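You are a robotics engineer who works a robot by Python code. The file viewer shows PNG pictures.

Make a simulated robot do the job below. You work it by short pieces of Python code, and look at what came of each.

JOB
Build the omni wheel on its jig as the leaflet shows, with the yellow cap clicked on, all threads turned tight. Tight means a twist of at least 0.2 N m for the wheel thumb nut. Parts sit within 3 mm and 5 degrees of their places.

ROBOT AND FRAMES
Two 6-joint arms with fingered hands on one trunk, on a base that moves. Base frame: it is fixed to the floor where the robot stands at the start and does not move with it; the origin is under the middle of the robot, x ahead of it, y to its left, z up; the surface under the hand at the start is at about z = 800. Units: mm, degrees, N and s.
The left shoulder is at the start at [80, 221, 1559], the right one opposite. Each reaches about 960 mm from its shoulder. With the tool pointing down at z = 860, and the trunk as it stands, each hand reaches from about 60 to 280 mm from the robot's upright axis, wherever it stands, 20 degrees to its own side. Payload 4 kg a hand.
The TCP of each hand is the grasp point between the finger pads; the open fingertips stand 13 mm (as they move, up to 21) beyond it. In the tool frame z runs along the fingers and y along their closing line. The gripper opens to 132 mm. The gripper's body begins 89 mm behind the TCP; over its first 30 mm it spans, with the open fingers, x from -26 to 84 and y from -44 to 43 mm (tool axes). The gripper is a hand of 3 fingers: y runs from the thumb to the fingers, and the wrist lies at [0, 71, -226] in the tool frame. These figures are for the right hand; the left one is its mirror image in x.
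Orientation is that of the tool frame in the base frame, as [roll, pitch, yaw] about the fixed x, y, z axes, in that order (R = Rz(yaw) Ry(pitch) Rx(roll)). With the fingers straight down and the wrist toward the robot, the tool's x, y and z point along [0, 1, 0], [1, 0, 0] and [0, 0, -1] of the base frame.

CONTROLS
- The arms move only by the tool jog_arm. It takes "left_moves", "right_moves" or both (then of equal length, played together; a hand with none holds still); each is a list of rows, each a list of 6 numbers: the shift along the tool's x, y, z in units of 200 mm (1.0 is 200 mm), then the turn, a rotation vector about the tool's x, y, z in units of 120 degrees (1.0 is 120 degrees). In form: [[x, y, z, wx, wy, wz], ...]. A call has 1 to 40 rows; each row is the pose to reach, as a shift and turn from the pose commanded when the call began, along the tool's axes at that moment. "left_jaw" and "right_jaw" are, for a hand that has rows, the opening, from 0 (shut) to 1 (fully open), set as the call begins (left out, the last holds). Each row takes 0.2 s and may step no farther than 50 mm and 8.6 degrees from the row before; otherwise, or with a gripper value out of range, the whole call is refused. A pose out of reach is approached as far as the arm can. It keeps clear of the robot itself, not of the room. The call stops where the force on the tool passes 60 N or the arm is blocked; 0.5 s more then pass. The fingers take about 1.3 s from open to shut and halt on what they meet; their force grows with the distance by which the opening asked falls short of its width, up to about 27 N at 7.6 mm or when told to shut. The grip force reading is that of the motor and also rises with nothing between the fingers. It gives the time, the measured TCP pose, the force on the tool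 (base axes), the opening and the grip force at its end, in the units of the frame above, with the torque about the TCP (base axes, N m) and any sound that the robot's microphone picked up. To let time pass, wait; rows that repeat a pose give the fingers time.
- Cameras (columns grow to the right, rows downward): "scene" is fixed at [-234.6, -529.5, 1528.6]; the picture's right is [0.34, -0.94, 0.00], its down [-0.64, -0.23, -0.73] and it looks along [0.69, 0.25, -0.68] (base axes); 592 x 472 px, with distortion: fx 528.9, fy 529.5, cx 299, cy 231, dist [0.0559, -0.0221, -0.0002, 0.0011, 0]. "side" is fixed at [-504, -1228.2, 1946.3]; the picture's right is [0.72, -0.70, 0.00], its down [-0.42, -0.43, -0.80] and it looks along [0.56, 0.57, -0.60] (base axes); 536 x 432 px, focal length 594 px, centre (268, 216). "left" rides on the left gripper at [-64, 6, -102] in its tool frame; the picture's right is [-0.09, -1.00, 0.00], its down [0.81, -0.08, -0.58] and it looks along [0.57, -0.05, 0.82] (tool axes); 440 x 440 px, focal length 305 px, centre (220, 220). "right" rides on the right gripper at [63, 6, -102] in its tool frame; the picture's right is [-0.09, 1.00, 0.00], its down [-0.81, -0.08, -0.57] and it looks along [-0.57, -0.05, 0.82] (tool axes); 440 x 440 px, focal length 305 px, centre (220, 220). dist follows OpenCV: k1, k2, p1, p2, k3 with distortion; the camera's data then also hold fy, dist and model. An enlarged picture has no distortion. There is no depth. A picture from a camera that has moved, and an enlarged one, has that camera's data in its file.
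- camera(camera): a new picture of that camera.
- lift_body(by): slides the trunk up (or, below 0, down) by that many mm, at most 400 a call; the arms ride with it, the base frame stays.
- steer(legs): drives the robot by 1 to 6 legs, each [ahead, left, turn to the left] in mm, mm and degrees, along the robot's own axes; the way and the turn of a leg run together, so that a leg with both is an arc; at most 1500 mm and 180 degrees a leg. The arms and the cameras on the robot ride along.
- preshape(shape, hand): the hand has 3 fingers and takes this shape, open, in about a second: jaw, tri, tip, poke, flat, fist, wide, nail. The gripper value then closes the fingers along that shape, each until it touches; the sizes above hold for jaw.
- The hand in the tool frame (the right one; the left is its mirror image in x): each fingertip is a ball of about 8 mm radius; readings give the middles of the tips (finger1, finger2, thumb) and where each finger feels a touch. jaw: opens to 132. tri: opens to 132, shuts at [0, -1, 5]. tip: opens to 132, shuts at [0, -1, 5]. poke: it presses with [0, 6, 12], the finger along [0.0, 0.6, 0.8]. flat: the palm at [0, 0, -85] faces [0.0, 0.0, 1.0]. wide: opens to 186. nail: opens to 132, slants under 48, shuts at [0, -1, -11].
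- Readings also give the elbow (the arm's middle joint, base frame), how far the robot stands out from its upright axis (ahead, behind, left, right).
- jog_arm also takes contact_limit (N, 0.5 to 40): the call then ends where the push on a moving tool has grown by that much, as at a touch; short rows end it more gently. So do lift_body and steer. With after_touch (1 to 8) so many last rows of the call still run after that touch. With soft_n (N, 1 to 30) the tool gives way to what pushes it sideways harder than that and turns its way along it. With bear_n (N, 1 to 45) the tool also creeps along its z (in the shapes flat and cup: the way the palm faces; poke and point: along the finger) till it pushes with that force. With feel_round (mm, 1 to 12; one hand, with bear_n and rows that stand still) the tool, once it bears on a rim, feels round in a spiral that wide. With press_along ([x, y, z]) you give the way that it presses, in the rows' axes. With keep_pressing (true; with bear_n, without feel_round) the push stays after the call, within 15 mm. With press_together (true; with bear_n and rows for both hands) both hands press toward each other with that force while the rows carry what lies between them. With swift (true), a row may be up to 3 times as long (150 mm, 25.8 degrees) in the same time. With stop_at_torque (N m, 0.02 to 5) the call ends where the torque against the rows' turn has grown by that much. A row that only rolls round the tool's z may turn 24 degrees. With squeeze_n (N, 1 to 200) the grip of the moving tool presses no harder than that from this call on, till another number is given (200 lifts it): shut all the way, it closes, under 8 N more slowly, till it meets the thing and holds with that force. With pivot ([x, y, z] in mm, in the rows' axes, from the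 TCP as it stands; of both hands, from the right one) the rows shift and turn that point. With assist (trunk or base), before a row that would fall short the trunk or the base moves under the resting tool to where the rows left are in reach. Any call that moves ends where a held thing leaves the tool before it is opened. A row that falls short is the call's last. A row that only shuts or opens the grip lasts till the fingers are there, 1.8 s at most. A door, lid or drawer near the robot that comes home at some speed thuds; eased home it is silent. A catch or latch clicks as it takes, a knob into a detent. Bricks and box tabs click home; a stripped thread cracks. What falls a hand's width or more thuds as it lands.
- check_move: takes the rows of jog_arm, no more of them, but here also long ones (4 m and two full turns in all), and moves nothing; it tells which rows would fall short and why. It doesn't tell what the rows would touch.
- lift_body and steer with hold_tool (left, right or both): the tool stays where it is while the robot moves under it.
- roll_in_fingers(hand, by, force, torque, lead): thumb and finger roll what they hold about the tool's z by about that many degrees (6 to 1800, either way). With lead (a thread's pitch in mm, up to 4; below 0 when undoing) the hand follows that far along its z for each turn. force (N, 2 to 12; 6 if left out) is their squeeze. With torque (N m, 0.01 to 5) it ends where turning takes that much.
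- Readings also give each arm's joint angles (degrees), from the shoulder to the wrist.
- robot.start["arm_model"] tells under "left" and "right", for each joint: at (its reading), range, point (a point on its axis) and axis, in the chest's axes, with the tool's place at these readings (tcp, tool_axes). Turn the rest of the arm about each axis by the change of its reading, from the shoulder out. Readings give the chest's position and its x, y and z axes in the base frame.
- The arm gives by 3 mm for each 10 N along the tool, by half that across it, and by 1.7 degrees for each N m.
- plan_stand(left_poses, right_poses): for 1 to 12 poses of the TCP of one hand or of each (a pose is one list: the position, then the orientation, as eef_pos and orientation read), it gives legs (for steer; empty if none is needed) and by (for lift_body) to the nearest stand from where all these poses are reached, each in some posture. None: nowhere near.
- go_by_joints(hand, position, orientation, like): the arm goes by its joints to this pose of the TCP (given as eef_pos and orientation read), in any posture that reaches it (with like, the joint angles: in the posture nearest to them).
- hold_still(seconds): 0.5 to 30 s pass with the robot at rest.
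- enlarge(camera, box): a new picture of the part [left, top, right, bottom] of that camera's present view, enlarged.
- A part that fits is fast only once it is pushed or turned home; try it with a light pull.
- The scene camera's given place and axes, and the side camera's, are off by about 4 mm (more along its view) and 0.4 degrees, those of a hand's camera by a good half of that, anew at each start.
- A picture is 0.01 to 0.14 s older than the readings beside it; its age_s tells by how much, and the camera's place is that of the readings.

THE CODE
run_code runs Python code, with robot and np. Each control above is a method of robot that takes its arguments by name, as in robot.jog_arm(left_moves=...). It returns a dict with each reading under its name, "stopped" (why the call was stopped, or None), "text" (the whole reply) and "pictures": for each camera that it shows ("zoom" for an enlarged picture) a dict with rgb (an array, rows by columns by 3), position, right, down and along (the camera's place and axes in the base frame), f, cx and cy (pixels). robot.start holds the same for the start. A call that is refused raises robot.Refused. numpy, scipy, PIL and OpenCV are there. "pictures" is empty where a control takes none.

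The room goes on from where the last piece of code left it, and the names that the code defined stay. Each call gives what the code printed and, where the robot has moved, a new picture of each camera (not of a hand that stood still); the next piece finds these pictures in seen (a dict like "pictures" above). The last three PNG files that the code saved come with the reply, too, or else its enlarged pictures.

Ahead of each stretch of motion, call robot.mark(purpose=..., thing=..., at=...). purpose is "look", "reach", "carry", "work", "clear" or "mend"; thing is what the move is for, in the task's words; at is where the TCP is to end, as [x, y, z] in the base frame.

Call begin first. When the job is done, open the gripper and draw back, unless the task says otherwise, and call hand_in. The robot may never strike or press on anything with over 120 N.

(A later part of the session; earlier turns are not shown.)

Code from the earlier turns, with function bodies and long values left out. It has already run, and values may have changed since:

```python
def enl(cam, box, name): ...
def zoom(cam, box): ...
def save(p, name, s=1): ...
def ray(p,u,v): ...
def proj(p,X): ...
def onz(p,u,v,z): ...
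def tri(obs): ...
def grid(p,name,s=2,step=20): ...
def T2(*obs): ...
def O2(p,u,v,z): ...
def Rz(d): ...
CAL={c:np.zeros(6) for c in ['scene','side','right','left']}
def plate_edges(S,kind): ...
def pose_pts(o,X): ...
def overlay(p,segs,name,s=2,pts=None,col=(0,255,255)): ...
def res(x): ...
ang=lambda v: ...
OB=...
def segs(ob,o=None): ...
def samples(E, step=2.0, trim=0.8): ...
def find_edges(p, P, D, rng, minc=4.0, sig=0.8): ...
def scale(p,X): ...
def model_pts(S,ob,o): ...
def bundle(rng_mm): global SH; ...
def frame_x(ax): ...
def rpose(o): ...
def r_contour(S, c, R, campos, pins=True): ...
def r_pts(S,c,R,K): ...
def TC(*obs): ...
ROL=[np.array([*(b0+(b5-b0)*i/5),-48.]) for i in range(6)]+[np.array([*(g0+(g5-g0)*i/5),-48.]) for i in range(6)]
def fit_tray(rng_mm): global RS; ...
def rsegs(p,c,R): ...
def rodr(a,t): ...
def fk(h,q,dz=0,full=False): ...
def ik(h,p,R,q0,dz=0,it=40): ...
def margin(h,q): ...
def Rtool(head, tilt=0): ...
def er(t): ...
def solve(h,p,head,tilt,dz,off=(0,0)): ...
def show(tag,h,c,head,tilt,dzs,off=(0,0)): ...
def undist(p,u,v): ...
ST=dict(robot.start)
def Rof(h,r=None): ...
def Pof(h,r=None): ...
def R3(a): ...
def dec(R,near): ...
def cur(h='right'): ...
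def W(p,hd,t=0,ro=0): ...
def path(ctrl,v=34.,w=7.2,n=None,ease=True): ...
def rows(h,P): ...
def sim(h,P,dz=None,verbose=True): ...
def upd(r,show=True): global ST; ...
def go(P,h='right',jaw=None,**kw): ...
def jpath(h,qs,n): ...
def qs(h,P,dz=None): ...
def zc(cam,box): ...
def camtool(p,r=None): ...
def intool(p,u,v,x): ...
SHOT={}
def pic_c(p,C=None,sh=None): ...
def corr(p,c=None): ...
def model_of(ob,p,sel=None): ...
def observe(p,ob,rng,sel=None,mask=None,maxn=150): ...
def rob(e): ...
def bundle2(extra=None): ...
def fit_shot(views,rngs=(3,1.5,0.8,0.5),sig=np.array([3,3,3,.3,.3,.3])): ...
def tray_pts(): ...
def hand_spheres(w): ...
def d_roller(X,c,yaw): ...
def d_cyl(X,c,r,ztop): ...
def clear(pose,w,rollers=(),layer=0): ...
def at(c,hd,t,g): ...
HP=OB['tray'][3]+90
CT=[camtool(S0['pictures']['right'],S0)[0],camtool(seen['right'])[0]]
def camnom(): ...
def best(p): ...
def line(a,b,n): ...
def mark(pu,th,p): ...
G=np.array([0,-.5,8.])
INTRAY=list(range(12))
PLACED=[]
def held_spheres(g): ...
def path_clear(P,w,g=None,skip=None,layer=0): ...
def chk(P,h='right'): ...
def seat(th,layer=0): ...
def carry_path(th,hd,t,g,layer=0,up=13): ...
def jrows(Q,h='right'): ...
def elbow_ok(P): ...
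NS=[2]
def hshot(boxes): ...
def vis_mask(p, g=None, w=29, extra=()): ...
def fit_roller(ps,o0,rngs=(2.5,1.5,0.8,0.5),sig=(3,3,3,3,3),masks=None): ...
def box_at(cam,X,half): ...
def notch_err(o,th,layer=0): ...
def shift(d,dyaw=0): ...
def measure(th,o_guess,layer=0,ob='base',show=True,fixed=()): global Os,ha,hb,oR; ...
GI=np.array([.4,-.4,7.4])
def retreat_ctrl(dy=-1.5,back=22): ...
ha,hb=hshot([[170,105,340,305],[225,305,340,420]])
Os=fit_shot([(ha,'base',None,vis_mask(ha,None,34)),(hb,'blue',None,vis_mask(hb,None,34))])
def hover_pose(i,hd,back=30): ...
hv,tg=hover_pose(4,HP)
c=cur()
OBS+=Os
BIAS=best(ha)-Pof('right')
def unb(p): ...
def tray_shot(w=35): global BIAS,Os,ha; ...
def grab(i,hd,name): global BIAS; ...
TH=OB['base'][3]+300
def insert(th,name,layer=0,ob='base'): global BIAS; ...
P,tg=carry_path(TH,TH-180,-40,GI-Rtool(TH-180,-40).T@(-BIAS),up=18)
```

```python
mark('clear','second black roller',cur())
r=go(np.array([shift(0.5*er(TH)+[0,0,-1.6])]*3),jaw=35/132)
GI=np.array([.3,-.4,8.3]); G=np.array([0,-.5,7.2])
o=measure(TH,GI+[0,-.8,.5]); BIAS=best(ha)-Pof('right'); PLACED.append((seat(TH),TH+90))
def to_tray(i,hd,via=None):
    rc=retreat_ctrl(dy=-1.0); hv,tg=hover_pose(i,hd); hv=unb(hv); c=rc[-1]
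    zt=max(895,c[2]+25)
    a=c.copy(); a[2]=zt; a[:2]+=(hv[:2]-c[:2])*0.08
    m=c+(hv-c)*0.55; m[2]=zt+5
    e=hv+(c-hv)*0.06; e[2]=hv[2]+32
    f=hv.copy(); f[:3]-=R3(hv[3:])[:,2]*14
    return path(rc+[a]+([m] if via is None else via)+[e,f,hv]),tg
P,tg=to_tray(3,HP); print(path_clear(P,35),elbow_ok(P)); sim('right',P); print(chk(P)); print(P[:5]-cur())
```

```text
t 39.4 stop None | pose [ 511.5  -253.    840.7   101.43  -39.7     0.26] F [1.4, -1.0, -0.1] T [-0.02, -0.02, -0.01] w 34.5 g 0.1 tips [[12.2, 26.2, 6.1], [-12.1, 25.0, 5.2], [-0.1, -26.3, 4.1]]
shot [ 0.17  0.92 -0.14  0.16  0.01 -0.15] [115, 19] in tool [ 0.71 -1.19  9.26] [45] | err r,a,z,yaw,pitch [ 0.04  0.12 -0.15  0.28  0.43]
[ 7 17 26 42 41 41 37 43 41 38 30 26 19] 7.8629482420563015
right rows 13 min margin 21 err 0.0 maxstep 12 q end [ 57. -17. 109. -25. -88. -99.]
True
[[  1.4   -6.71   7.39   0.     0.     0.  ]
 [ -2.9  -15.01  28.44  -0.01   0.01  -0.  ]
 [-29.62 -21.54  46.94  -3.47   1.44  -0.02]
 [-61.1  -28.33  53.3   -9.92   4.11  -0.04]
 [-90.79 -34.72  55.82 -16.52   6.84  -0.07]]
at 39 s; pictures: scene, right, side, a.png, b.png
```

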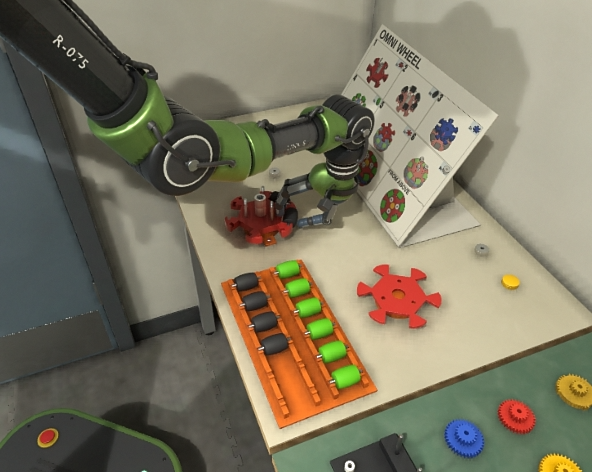

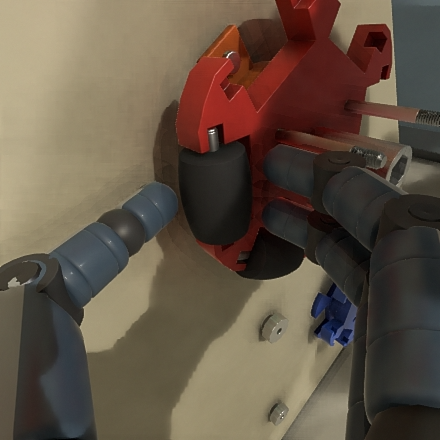

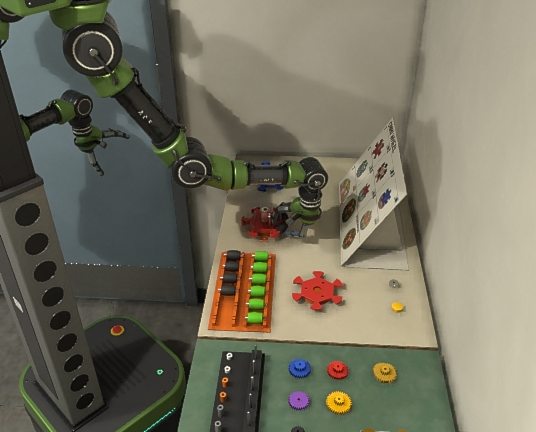

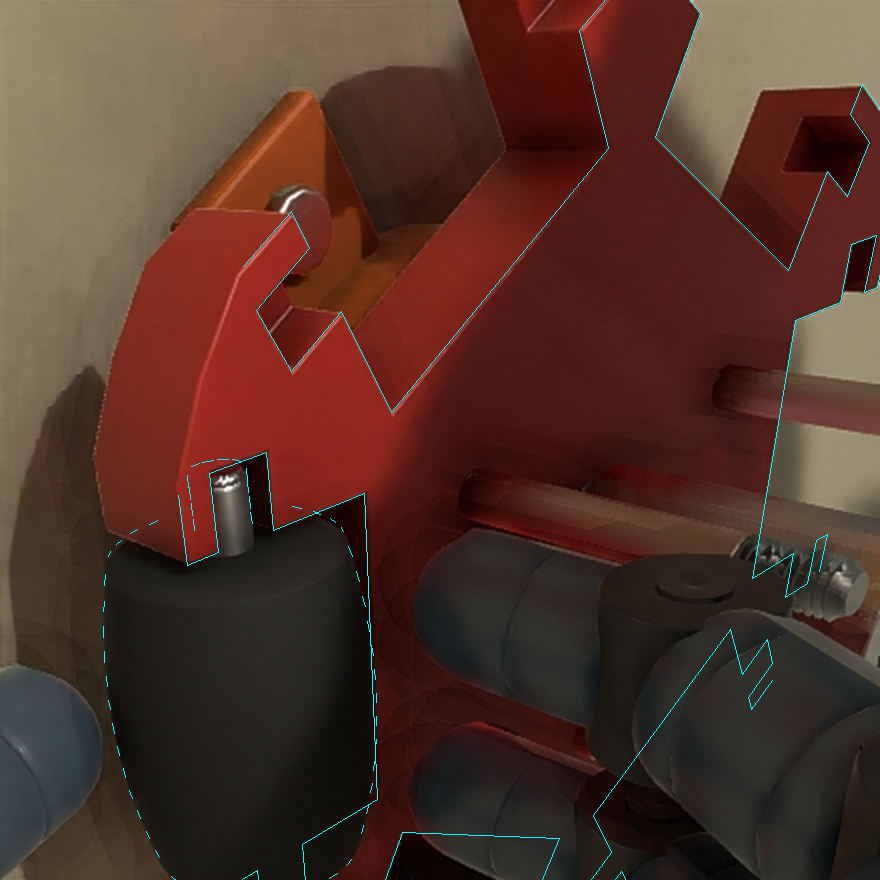

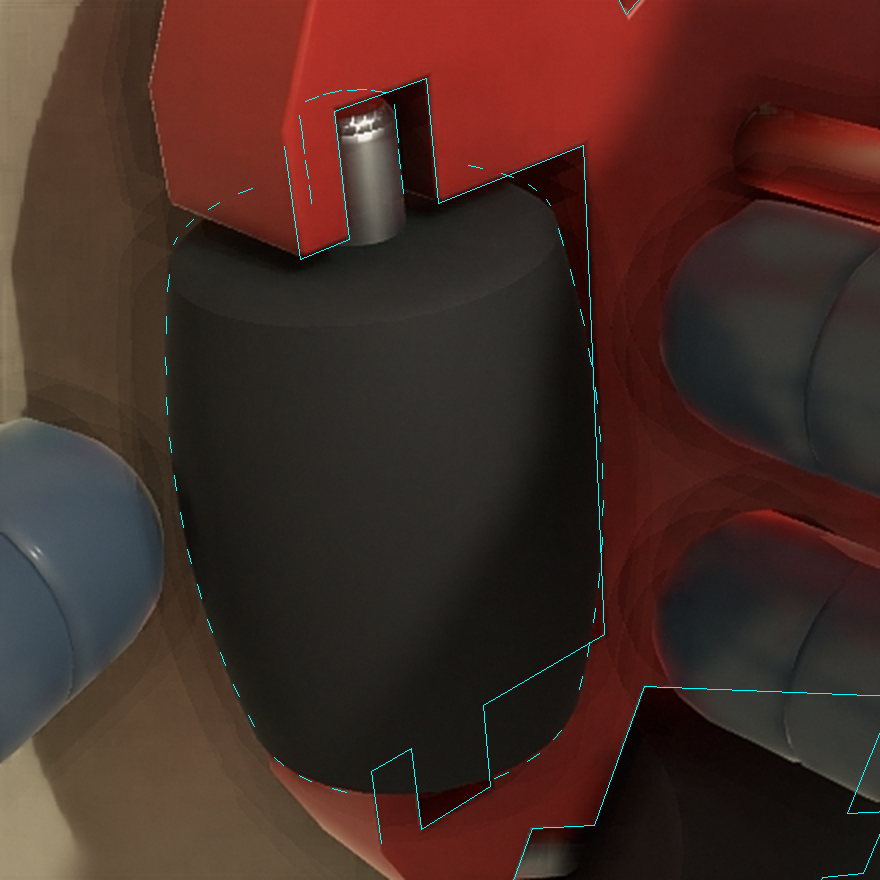

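```python
def grab(i,hd,name):
    global BIAS
    tray_shot(); OBS.extend(Os)
    hv,tg=hover_pose(i,hd); print('hover error',cur()+np.r_[BIAS,0,0,0]-hv)
    assert np.abs(BIAS).max()<3.5 and len(Os[0]['P'])>25
    mid=tg.copy(); mid[:3]-=R3(tg[3:])[:,2]*18
    r=go(path([cur(),unb(mid),unb(tg)],n=4),contact_limit=6)
    assert not r['stopped']
    r=upd(robot.jog_arm(right_moves=[[0]*6],right_jaw=0,squeeze_n=8))
    assert 22<ST['right_width']<31
    BIAS=np.clip(tg[:3]-Pof('right'),-1.5,1.5)*0.6
    INTRAY.remove(i)
def insert(th,name,layer=0,ob='base'):
    global BIAS
    o=measure(th,GI,layer,ob,show=False); OBS.extend(Os); e=notch_err(o,th,layer)
    assert abs(e[0])<6 and abs(e[1])<6 and abs(e[3])<3 and 10<e[2]<26
    d=seat(th,layer)+0.2*er(th)-o[:3]; dy=-e[3]*0.6 if abs(e[3])>0.6 else 0
    P=np.array([shift([d[0]*.8,d[1]*.8,-1],dy*.8),shift([d[0],d[1],min(-2,d[2]+13)],dy)]+[shift([d[0],d[1],d[2]+z],dy) for z in (9,5.5,2.7,0.4)])
    mark('carry',name,P[-1]); r=go(P,contact_limit=4)
    o=measure(th,GI,layer,ob,show=True); e=notch_err(o,th,layer)
    if e[2]<2.6 and abs(e[0])<1.5 and abs(e[1])<1.6 and abs(e[4])<3:
        mark('clear',name,cur())
        upd(robot.jog_arm(right_moves=[[0]*6],right_jaw=35/132))
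        o=measure(th,GI+Rof('right').T@[0,0,-e[2]],layer,ob,show=True); e=notch_err(o,th,layer); BIAS=best(ha)-Pof('right')
        PLACED.append((seat(th,layer),th+90)); return True
    print('NOT SEATED'); return False
def carry_path(th,hd,t,g,layer=0,up=18,via=None):
    c=cur(); tg=unb(at(seat(th,layer)+[0,0,up],hd,t,g))
    a=c.copy(); a[2]+=35; zt=max(888,tg[2]+32)
    b=c+(tg-c)*0.2; b[2]=zt
    d=c+(tg-c)*0.85; d[2]=zt+5; d[3:]=tg[3:]; d[:2]+=15*er(th)[:2]
    e=tg.copy(); e[2]+=26
    return path([c,a]+([b,d] if via is None else via)+[e,tg]),tg
def safe(P,w,g=None,layer=0,minc=4,skip0=1,skip1=2):
    pc=path_clear(P,w,g,None,layer); eo=elbow_ok(P); mm,em=sim('right',P); print('clear',pc,'elbow',round(eo,1))
    return pc[skip0:len(pc)-skip1].min()>=minc and em<1 and chk(P)
def cycle(i,hp,k,hd,t,name,layer=0,ob='base',via1=None,via2=None):
    P,tg=to_tray(i,hp,via1); assert safe(P,35,None,layer)
    mark('reach',name,tg); r=go(P); assert not r['stopped']
    grab(i,hp,name); return finish(k,hd,t,name,layer,ob,via2)
def finish(k,hd,t,name,layer=0,ob='base',via2=None):
    global TH
    TH=OB[ob][3]+60*k; hd_=TH+(180 if t<0 else 0); hd_+=360*np.round((hd-hd_)/360); assert abs(hd_-hd)<3,(hd_,hd)
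    P,tg=carry_path(TH,hd_,t,GI,layer,via=via2); assert safe(P,27,GI,layer)
    mark('carry',name,tg); r=go(P); assert not r['stopped']
    return insert(TH,name,layer,ob)
cycle(3,HP,3,-18,-40,'third black roller')
```

```text
right rows 13 min margin 21 err 0.0 maxstep 12 q end [ 57. -17. 109. -25. -88. -99.]
clear [ 7 17 26 42 41 41 37 43 41 38 30 26 19] elbow 7.9
t 43.4 stop None | pose [ 217.3  -329.8   855.5    41.65  -15.      0.21] F [0.0, 0.0, -0.3] T [0.02, -0.05, 0.02] w 35.7 g 0.1 tips [[12.2, 26.2, 6.1], [-12.1, 25.0, 5.2], [-0.1, -27.3, 4.0]]
tray shot [ 0.82 -1.39 -1.97 -0.05 -0.17  0.37] 150 bias [-0.09  1.05  0.55]
hover error [-1.26  2.59 -0.64 -0.16  0.    0.21]
t 45.2 stop None | pose [ 224.8  -329.1   827.9    41.65  -15.      0.21] F [0.1, -0.8, -0.5] T [0.0, 0.0, 0.02] w 35.7 g 0.0 tips [[12.2, 26.2, 6.1], [-12.1, 25.0, 5.2], [-0.1, -27.3, 4.0]]
t 46.5 stop None | pose [ 224.7  -329.    827.6    41.65  -15.      0.21] F [0.2, -0.4, 0.1] T [-0.01, -0.01, -0.02] w 25.6 g 8.4 tips [[11.7, 18.9, 4.9], [-11.7, 19.4, 4.9], [0.2, -21.7, 3.0]]
    ['right_touch: [[10.0, 13.2, 4.1], [-10.2, 13.2, 4.4], [0.3, -14.7, 3.8]]']
right rows 13 min margin 11 err 0.0 maxstep 14 q end [  9. -16. 105.   0. -89.  10.]
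clear [ 9 19 18 26 29 31 34 31 36 39 25  6 -1] elbow -0.8
t 49.8 stop None | pose [ 437.6  -168.3   856.9   -18.15  -40.3    -0.39] F [0.9, -0.2, -0.1] T [0.02, 0.0, 0.01] w 25.9 g 7.2 tips [[11.7, 18.9, 4.9], [-11.7, 19.4, 4.9], [0.2, -21.7, 3.0]]
    ['right_touch: [[10.5, 13.9, 5.7], [-9.6, 13.7, 4.9], [0.1, -15.7, 3.6]]']
shot [-0.36  0.52  0.14  0.12 -0.01 -0.23] [106, 20] in tool [ 0.9  -1.04  8.21] [46] | err r,a,z,yaw,pitch [ 0.06 -0.78 18.46  0.62 -0.64]
t 51.4 stop None | pose [ 436.5  -168.9   840.6   -18.15  -40.3    -0.39] F [0.0, 0.0, 0.4] T [-0.01, 0.02, -0.02] w 25.9 g 7.3 tips [[11.7, 18.9, 4.9], [-11.7, 19.4, 4.9], [0.2, -21.7, 3.0]]
    ['right_touch: [[10.3, 13.1, 5.6], [-10.0, 12.9, 5.4], [-0.9, -15.4, 4.2]]']
shot [-1.06  1.37  0.1   0.11  0.02 -0.21] [105, 21] in tool [ 0.76 -1.12  8.41] [38] | err r,a,z,yaw,pitch [-0.05 -0.55  0.92  0.43 -0.52]
t 52.6 stop None | pose [ 436.6  -168.7   840.4   -18.15  -40.3    -0.39] F [1.0, -0.6, -0.5] T [0.02, 0.01, -0.02] w 35.0 g 0.0 tips [[11.9, 25.3, 4.5], [-11.8, 24.4, 4.7], [0.3, -26.4, 4.0]]
shot [-1.08  1.22  0.22  0.12  0.03 -0.22] [107, 21] in tool [ 1.41 -1.77  8.65] [43] | err r,a,z,yaw,pitch [ 0.33 -1.39 -0.05 -0.05 -0.34]
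at 53 s; pictures: scene, right, side, c.png, a.png, b.png
```

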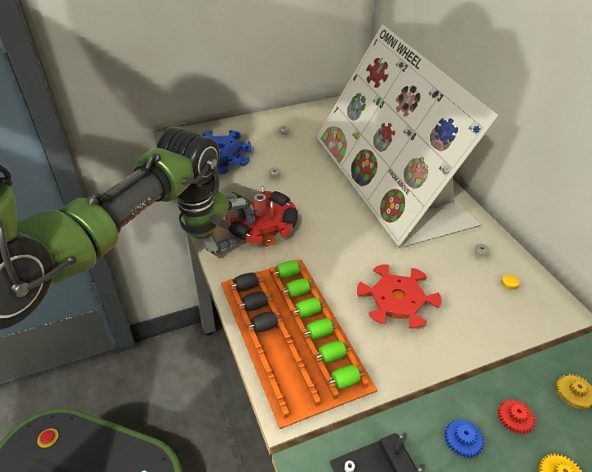

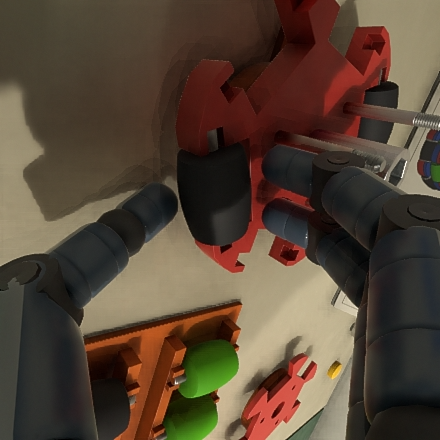

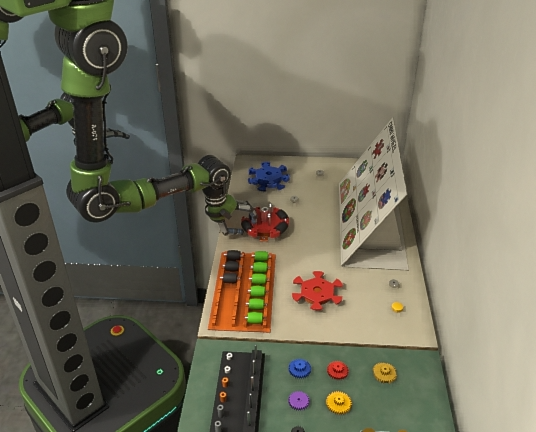

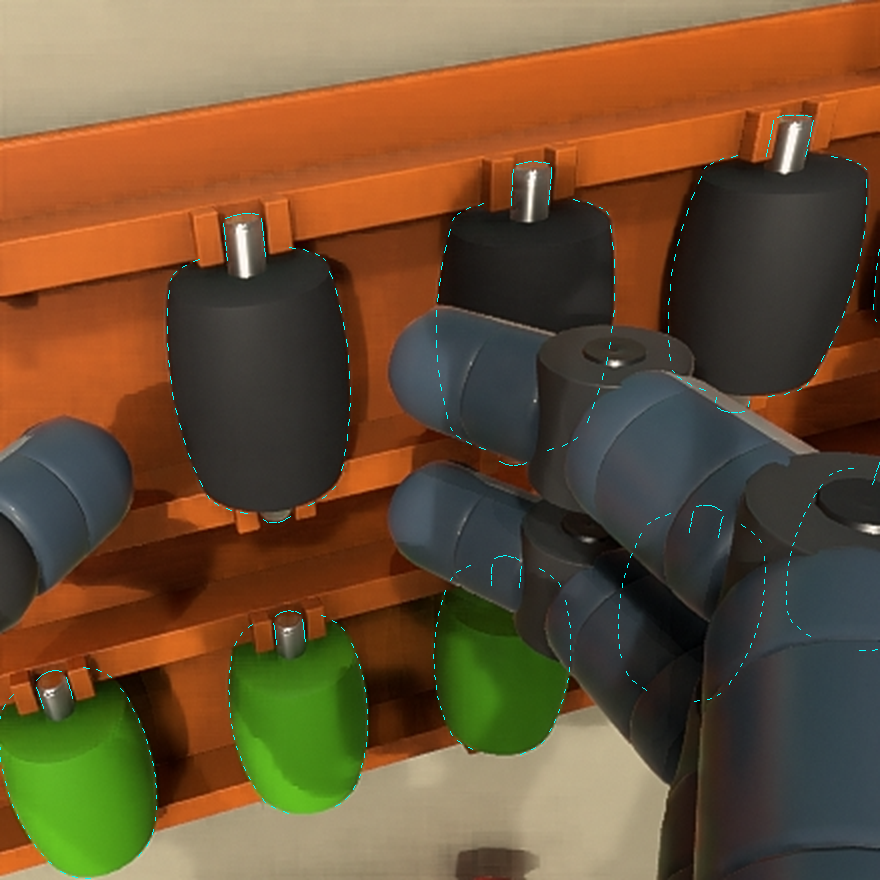

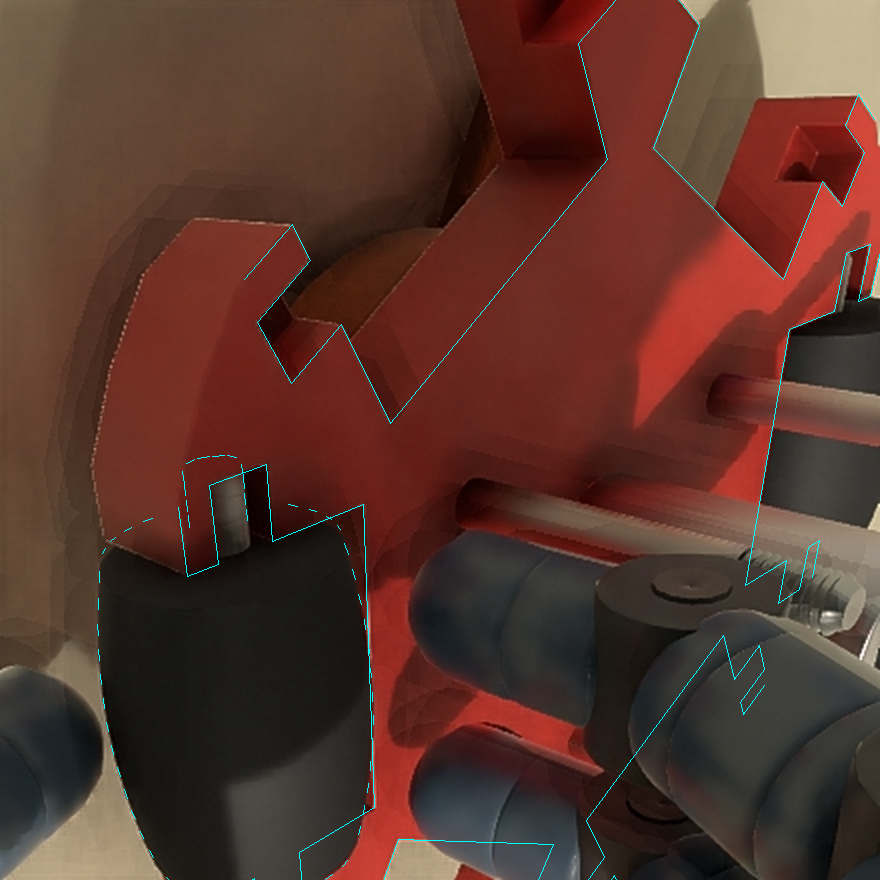

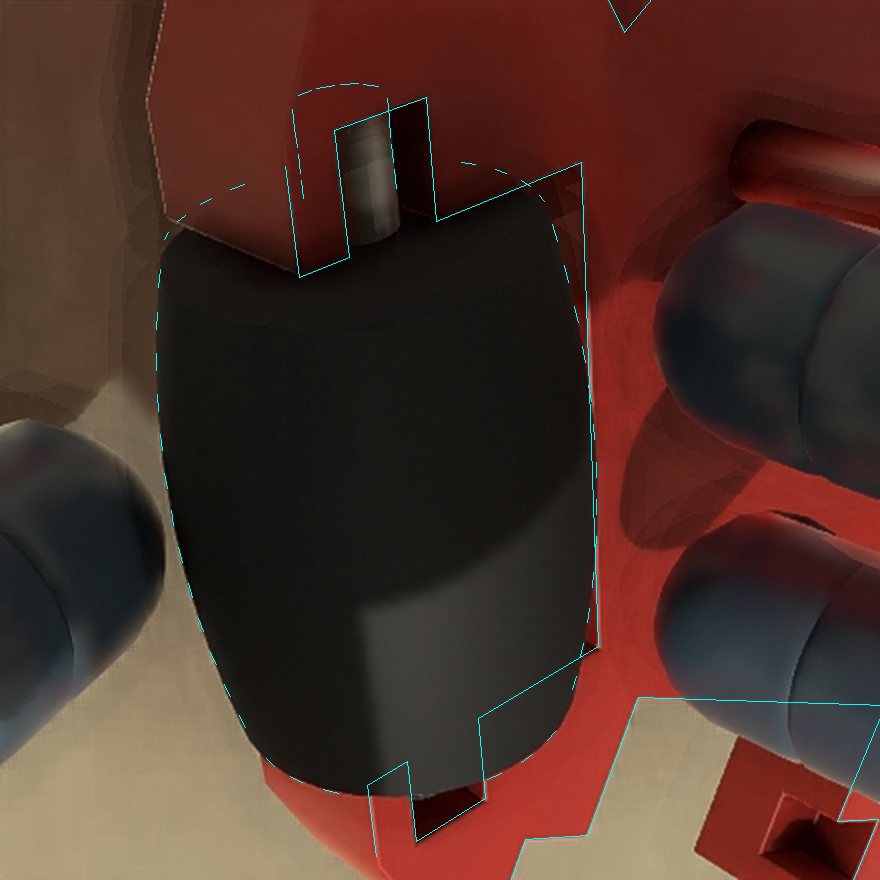

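```python
import time
t0=time.time(); SSIG=np.array([.6,.6,.6,.08,.08,.08]); sd=bundle2(); print(time.time()-t0,CAL['right'],OB['base'],OB['tray'],camnom())
ROL[:]=[np.r_[c,OB['tray'][3]] for c in tray_pts()]
BIAS=best(ha)-Pof('right'); print(BIAS)
GI=np.array([.4,-.6,8.3])
_rc=retreat_ctrl
def retreat_ctrl(dy=None,back=22):
    y=(Rof('right').T@(oR[:3]-best(ha)))[1]; return _rc(float(np.clip(y+0.4,-1.5,1.5)),back)
HP=OB['tray'][3]+90
cycle(0,HP-180,4,-138,28,'fourth black roller')
```

```text
6.481220006942749 [ 0.31 -0.15  0.78  0.2  -0.08  0.11] [ 498.51 -189.67  836.8   -18.34] [ 270.27 -339.55  820.99  -48.11] [  63.24    6.24 -102.5 ]
[ 0.4  -0.32  0.08]
right rows 21 min margin 11 err 0.0 maxstep 8 q end [ 27. -15. 107.  23. -83. 110.]
clear [ 6 18 31 38 43 47 50 53 55 57 58 59 60 58 55 52 48 44 38 27 19] elbow 6.0
t 57.5 stop None | pose [ 338.6 -223.9  856.2 -138.3  -14.8    0. ] F [-0.1, 0.5, -0.3] T [-0.01, 0.02, -0.01] w 35.9 g 0.1 tips [[12.0, 25.8, 6.3], [-11.8, 24.4, 4.7], [-0.4, -27.0, 4.5]]
tray shot [-0.94 -0.33  0.55 -0.   -0.08  0.12] 123 bias [1.04 0.57 0.01]
hover error [-0.07  0.22 -0.84 -0.19  0.2   0.  ]
t 59.2 stop None | pose [ 334.7  -229.1   828.4  -138.22  -15.2    -0.31] F [0.0, 0.8, 0.5] T [-0.03, -0.03, -0.01] w 35.9 g 0.1 tips [[12.0, 25.8, 6.3], [-11.8, 24.4, 4.7], [-0.4, -27.0, 4.5]]
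t 60.5 stop None | pose [ 334.8  -229.    828.1  -138.25  -15.3    -0.21] F [0.0, -0.1, 0.6] T [0.0, 0.01, 0.03] w 26.5 g 8.8 tips [[12.1, 19.5, 5.0], [-12.6, 20.2, 4.9], [-0.2, -20.8, 2.6]]
    ['right_touch: [[10.6, 13.1, 7.0], [-10.0, 13.7, 6.2], [-0.8, -14.2, 3.5]]']
right rows 10 min margin 27 err 0.0 maxstep 7 q end [ 45.  -4.  85.  69. -84.  83.]
clear [10 27 42 44 44 45 37 24  9  0] elbow 6.2
t 63.2 stop None | pose [ 450.   -232.5   860.7  -137.84   28.1     0.34] F [-0.1, -0.1, 0.5] T [-0.03, -0.02, 0.03] w 26.5 g 8.1 tips [[12.1, 19.5, 5.0], [-12.6, 20.2, 4.9], [-0.2, -20.8, 2.6]]
    ['right_touch: [[10.2, 14.0, 7.1], [-9.9, 14.0, 5.9], [-0.1, -14.0, 4.5]]']
shot [-0.26 -1.28 -1.46 -0.02  0.06  0.01] [42, 16] in tool [-0.99  0.09  7.37] [50] | err r,a,z,yaw,pitch [ 0.76  0.7  20.2   0.28  0.76]
t 64.9 stop None | pose [ 448.9  -230.    838.7  -137.89   28.1     0.23] F [1.4, 0.4, 0.9] T [0.04, -0.01, -0.02] w 26.5 g 8.0 tips [[11.6, 18.6, 5.3], [-12.6, 20.2, 4.9], [-0.2, -20.8, 2.6]]
    ['right_touch: [[9.4, 14.0, 7.3], [-9.9, 13.8, 6.0], [0.2, -13.4, 4.5]]']
shot [-0.42 -0.37 -0.66  0.01  0.1  -0.14] [39, 40] in tool [-0.92 -0.01  7.71] [42] | err r,a,z,yaw,pitch [ 0.17 -1.03 -0.36 -0.04  0.64]
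t 66.1 stop None | pose [ 448.8  -230.5   838.5  -137.84   28.1     0.34] F [0.5, 0.0, -0.6] T [0.01, 0.0, 0.04] w 34.6 g 0.1 tips [[10.9, 25.1, 4.8], [-12.0, 25.4, 4.8], [0.8, -26.4, 4.6]]
shot [-0.35 -0.26 -0.52  0.03  0.07 -0.07] [43, 42] in tool [-0.85 -0.89  7.61] [45] | err r,a,z,yaw,pitch [-0.2  -0.83 -0.07 -0.13  0.75]
at 66 s; pictures: scene, right, side, c.png, a.png, b.png
```

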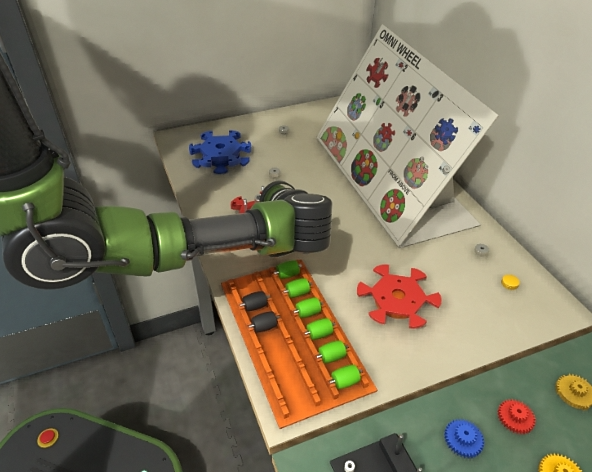

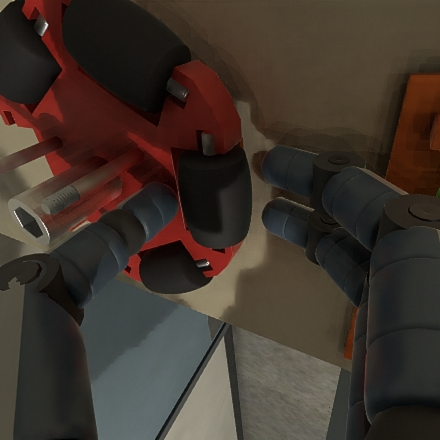

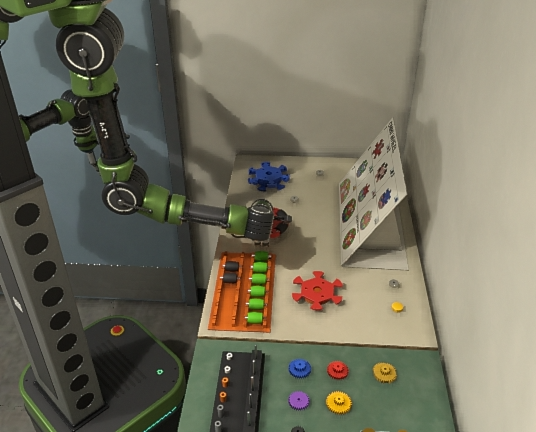

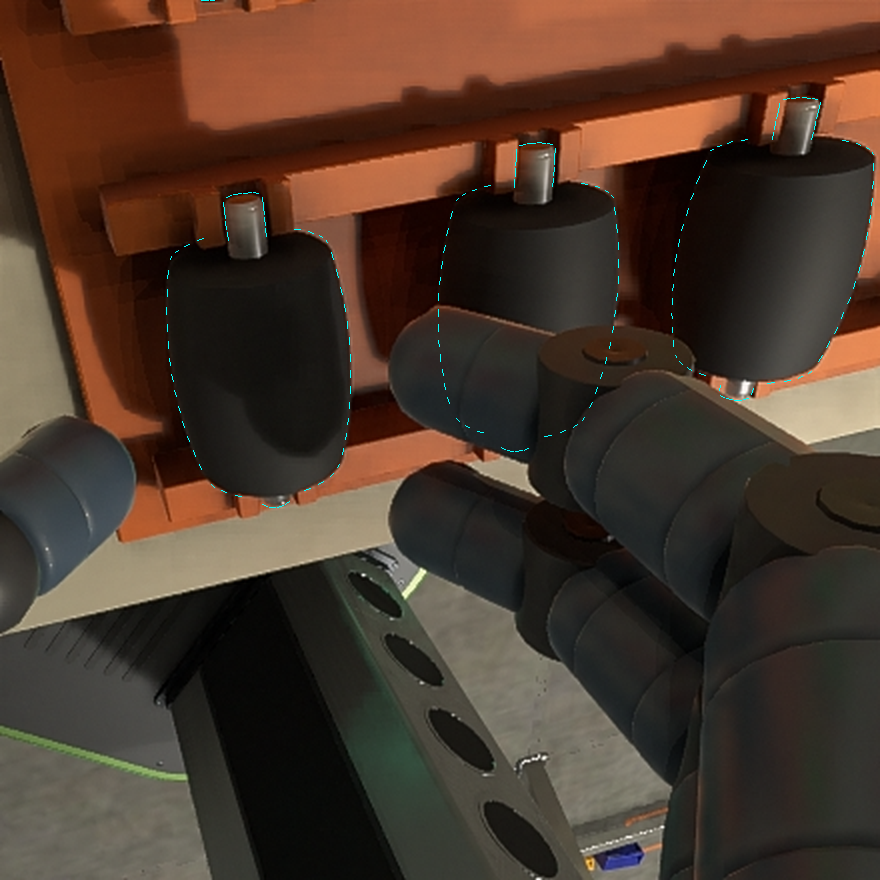

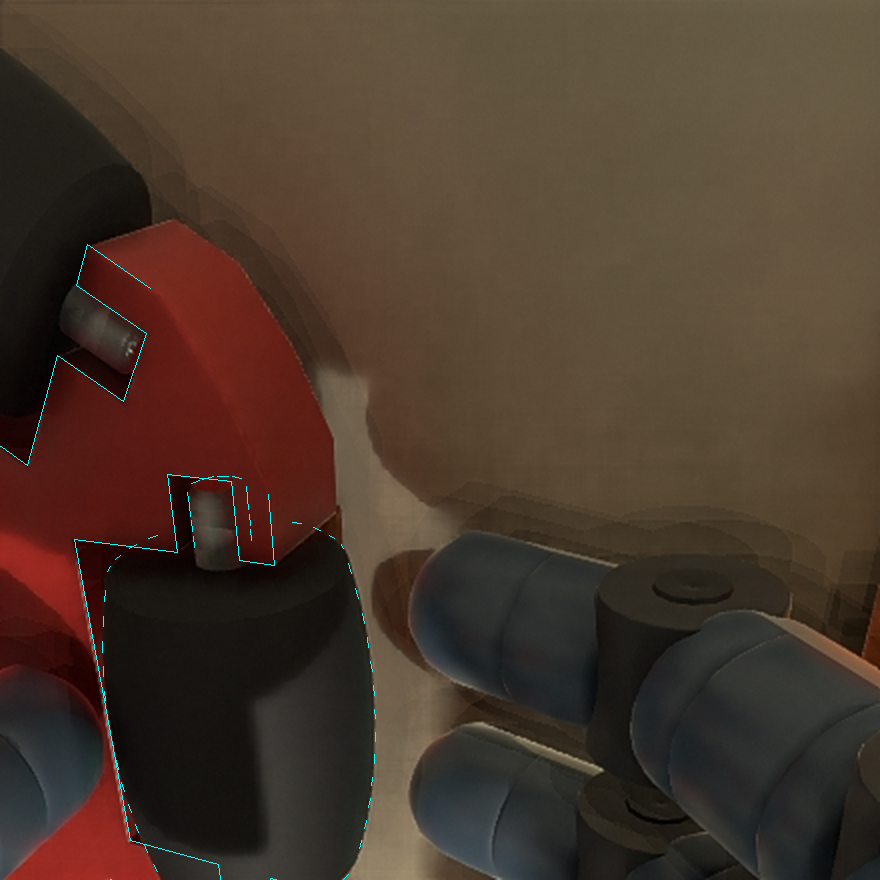

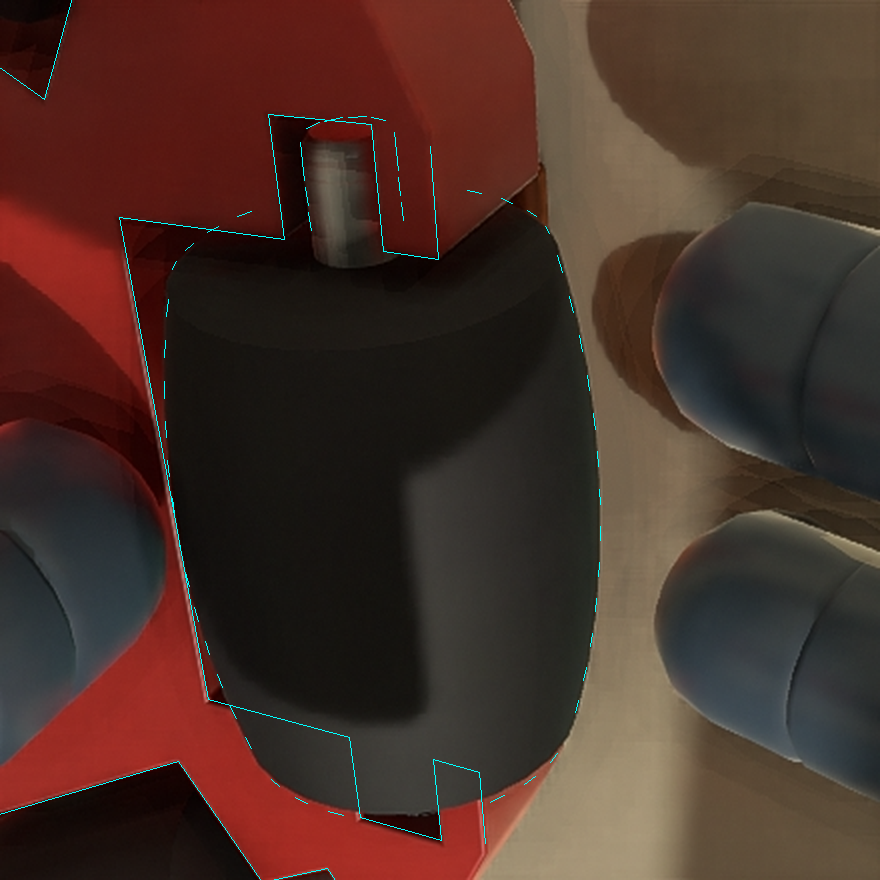

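```python
def measure(th,o_guess,layer=0,ob='base',show=True):
    global ha,hb,Os,oR
    Tt=cur()[4]>0
    ha,hb=hshot([[40,20,300,300] if Tt else [150,0,390,240],[150,110,300,260]])
    Os=fit_shot([(ha,ob,None,vis_mask(ha,GI)),(hb,ob,None,vis_mask(hb,GI))])
    b=best(ha); Rt=Rof('right'); o0=np.r_[b+Rt@o_guess,ang(Rt[:,0]),np.degrees(np.arcsin(Rt[2,0]))]
    oR,sd,n=fit_roller([hb],o0,rngs=(2,1.2,.7,.5),sig=(2,2,2,1.5,1.5))
    print('shot',SHOT[NS[0]],[len(x['P']) for x in Os],'in tool',Rt.T@(oR[:3]-b),n,'| err r,a,z,yaw,pitch',notch_err(oR,th,layer))
    if show: overlay(ha,list(segs(ob))+rsegs(ha,*rpose(oR)),'a.png')
    return oR
cycle(1,HP-180,2,-78,-40,'fifth black roller',via2=[W((340,-210,890),-120,-22),W((450,-110,905),-82,-40)])
```

```text
right rows 10 min margin 23 err 0.0 maxstep 9 q end [ 37. -17. 109.  25. -87. 101.]
clear [ 5 17 41 44 47 54 47 40 25 17] elbow 3.7
t 68.7 stop None | pose [ 302.1 -255.   856.4 -138.1  -14.9    0. ] F [-0.3, 0.8, 0.6] T [0.01, 0.02, -0.01] w 35.1 g 0.1 tips [[10.9, 25.1, 4.8], [-12.0, 25.4, 4.8], [0.8, -26.4, 4.6]]
tray shot [ 0.63  0.15  0.51 -0.04  0.02  0.  ] 85 bias [ 0.41  0.79 -0.06]
hover error [-1.47  1.38 -0.71  0.01  0.1   0.  ]
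t 70.5 stop None | pose [ 298.6 -262.1  830.6 -138.1  -14.9    0. ] F [0.2, 0.6, -0.2] T [0.01, 0.04, 0.01] w 35.1 g 0.1 tips [[10.9, 25.1, 4.8], [-12.0, 25.4, 4.8], [0.8, -26.4, 4.6]]
t 71.8 stop None | pose [ 298.4 -262.   830.3 -138.1  -14.9    0. ] F [0.5, 0.2, 0.6] T [0.0, -0.03, -0.03] w 25.8 g 8.2 tips [[12.4, 19.6, 5.1], [-12.0, 19.8, 4.5], [-0.3, -21.7, 2.5]]
    ['right_touch: [[9.8, 14.2, 5.3], [-10.1, 14.1, 5.6], [-0.2, -13.1, 3.8]]']
right rows 13 min margin 18 err 0.0 maxstep 7 q end [ -9.   2.  88.   0. -90.  87.]
clear [11 31 46 54 60 54 44 37 32 26 19  7 -1] elbow 4.2
t 75.6 stop None | pose [ 485.   -126.4   856.6   -78.15  -39.8    -0.39] F [0.9, 1.0, -0.5] T [-0.01, -0.03, 0.0] w 25.8 g 8.6 tips [[12.4, 19.6, 5.1], [-12.0, 19.8, 4.5], [-0.3, -21.7, 2.5]]
    ['right_touch: [[10.1, 14.0, 7.3], [-9.9, 14.3, 6.3], [-0.2, -14.5, 3.8]]']
shot [-0.51 -0.58  0.63  0.08  0.01 -0.21] [101, 11] in tool [-0.52 -0.13  8.09] [49] | err r,a,z,yaw,pitch [ 0.13  0.43 17.77  0.18 -0.4 ]
t 77.3 stop None | pose [ 484.7  -125.1   841.2   -78.15  -39.9    -0.39] F [0.1, -0.7, -0.1] T [0.0, -0.02, -0.03] w 25.8 g 8.5 tips [[12.4, 19.6, 5.1], [-12.0, 19.8, 4.5], [-0.3, -21.7, 2.5]]
    ['right_touch: [[9.8, 14.3, 7.0], [-10.2, 13.6, 6.6], [0.7, -13.6, 4.1]]']
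shot [-0.79 -0.52 -0.56  0.16 -0.02 -0.18] [103, 25] in tool [-0.71 -0.22  8.04] [42] | err r,a,z,yaw,pitch [-0.12 -0.3   0.52  0.3  -0.31]
t 78.5 stop None | pose [ 484.5  -125.    841.2   -78.15  -39.9    -0.39] F [0.8, 0.4, 0.0] T [-0.02, 0.04, 0.01] w 34.5 g 0.0 tips [[11.8, 25.5, 5.6], [-11.4, 24.9, 4.4], [-0.5, -26.4, 3.3]]
shot [-0.87 -0.41 -0.52  0.18 -0.03 -0.19] [104, 25] in tool [ 0.27 -0.82  8.16] [43] | err r,a,z,yaw,pitch [ 0.57 -0.88  0.03  0.26 -0.63]
at 79 s; pictures: scene, right, side, c.png, a.png
```

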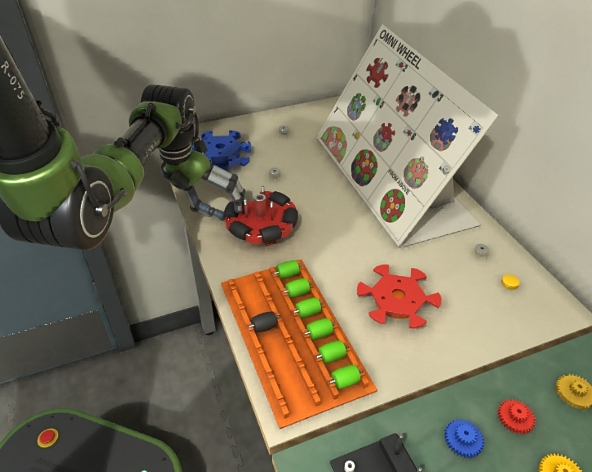

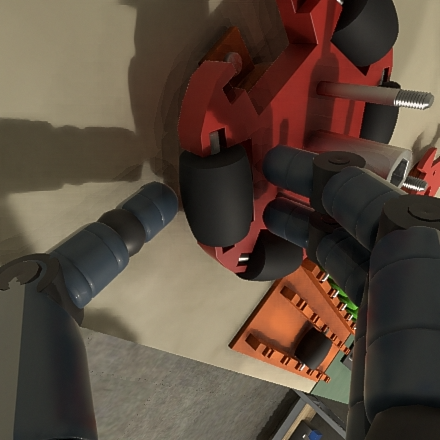

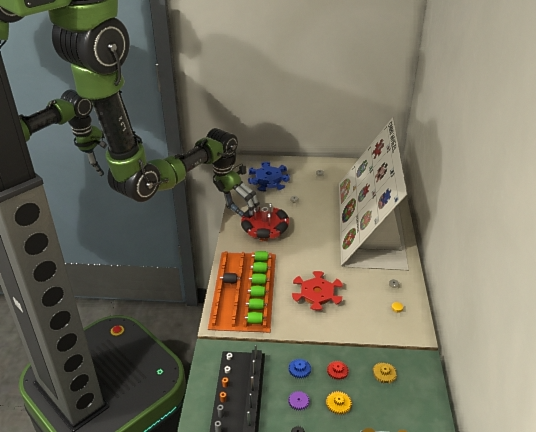

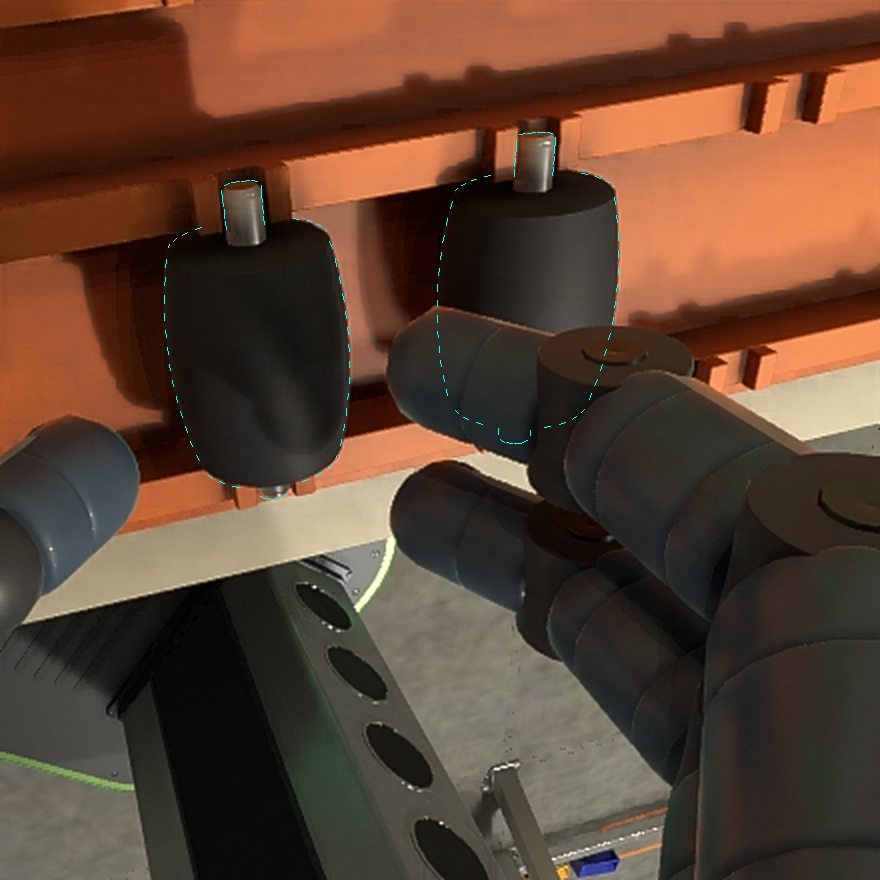

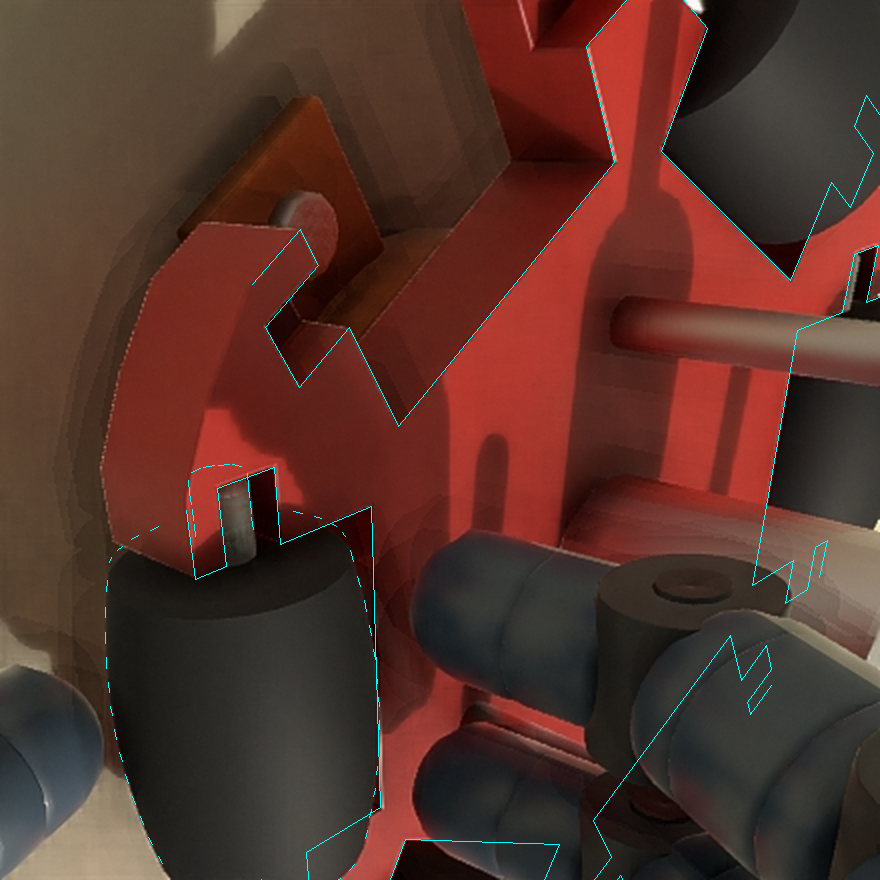

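```python
cycle(2,HP-180,1,-138,-40,'sixth black roller',via2=[W((330,-270,905),-138,-18),W((480,-195,935),-138,-30),W((565,-130,920),-138,-40)])
```

```text
right rows 13 min margin 17 err 0.0 maxstep 8 q end [ 47. -18. 110.  25. -91.  92.]
clear [ 7 16 14 29 34 42 55 68 67 57 42 27 19] elbow 3.0
t 81.7 stop None | pose [ 264.8  -288.5   855.6  -138.07  -14.8    -0.1 ] F [-0.1, 0.7, -0.1] T [0.02, -0.01, -0.03] w 34.8 g 0.0 tips [[11.8, 25.5, 5.6], [-11.4, 24.9, 4.4], [-0.5, -26.4, 3.3]]
tray shot [-0.82  0.71  0.53 -0.03 -0.02  0.  ] 53 bias [0.55 1.12 0.06]
hover error [-2.89  0.26 -1.4   0.04  0.2  -0.1 ]
t 83.3 stop None | pose [ 264.6  -293.2   827.9  -138.35  -15.      0.21] F [0.3, 0.0, 0.5] T [-0.01, -0.03, 0.03] w 34.8 g 0.1 tips [[11.8, 25.5, 5.6], [-11.4, 24.9, 4.4], [-0.5, -26.4, 3.3]]
t 84.7 stop None | pose [ 264.5  -293.3   827.7  -138.35  -15.      0.21] F [-0.5, -0.3, 0.5] T [0.03, -0.02, 0.02] w 25.0 g 7.7 tips [[12.9, 19.2, 4.5], [-11.0, 19.8, 4.4], [-0.8, -19.8, 3.3]]
    ['right_touch: [[10.2, 13.6, 6.4], [-10.0, 13.9, 6.1], [0.3, -13.2, 4.3]]']
right rows 15 min margin 19 err 0.0 maxstep 11 q end [ -1.  27.  53.   0. -80. 140.]
clear [ 9 29 42 47 52 61 53 39 27 27 25 26 19  6 -1] elbow 3.8
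t 88.6 stop None | pose [ 546.7  -144.6   856.6  -138.05  -39.9    -0.39] F [0.4, 1.3, -0.2] T [0.0, 0.04, -0.02] w 25.0 g 7.9 tips [[12.9, 19.2, 4.5], [-11.0, 19.8, 4.4], [-0.8, -19.8, 3.3]]
    ['right_touch: [[10.0, 12.7, 6.8], [-9.5, 13.8, 6.1], [-1.0, -13.5, 3.6]]']
shot [-0.21 -0.27 -1.01  0.01 -0.03 -0.05] [100, 12] in tool [-1.59  0.33  7.52] [45] | err r,a,z,yaw,pitch [ 1.7   1.26 17.97  0.71 -0.21]
t 90.3 stop None | pose [ 546.5 -147.5  840.1 -138.6  -40.2    0. ] F [-0.4, 0.5, -0.3] T [0.01, -0.04, 0.02] w 25.0 g 7.8 tips [[12.9, 19.2, 4.5], [-11.0, 19.8, 4.4], [-0.8, -19.8, 3.3]]
    ['right_touch: [[9.0, 12.1, 5.6], [-10.2, 14.1, 6.4], [0.4, -13.4, 4.5]]']
shot [-1.76 -0.22 -1.   -0.05  0.02 -0.13] [94, 25] in tool [-1.22  0.04  7.13] [42] | err r,a,z,yaw,pitch [ 0.68 -1.15  1.4   0.17 -0.42]
t 91.4 stop None | pose [ 546.4 -147.4  840.1 -138.6  -40.1    0. ] F [-1.1, 1.2, -0.2] T [-0.01, 0.02, 0.0] w 34.3 g 0.0 tips [[11.9, 25.7, 5.9], [-12.2, 25.5, 5.1], [-0.8, -25.8, 3.9]]
shot [-1.71 -0.11 -0.98 -0.02  0.02 -0.14] [95, 26] in tool [-0.97 -0.48  8.06] [41] | err r,a,z,yaw,pitch [ 0.62 -1.11  0.27 -0.18 -0.49]
at 91 s; pictures: scene, right, side, c.png, a.png
```

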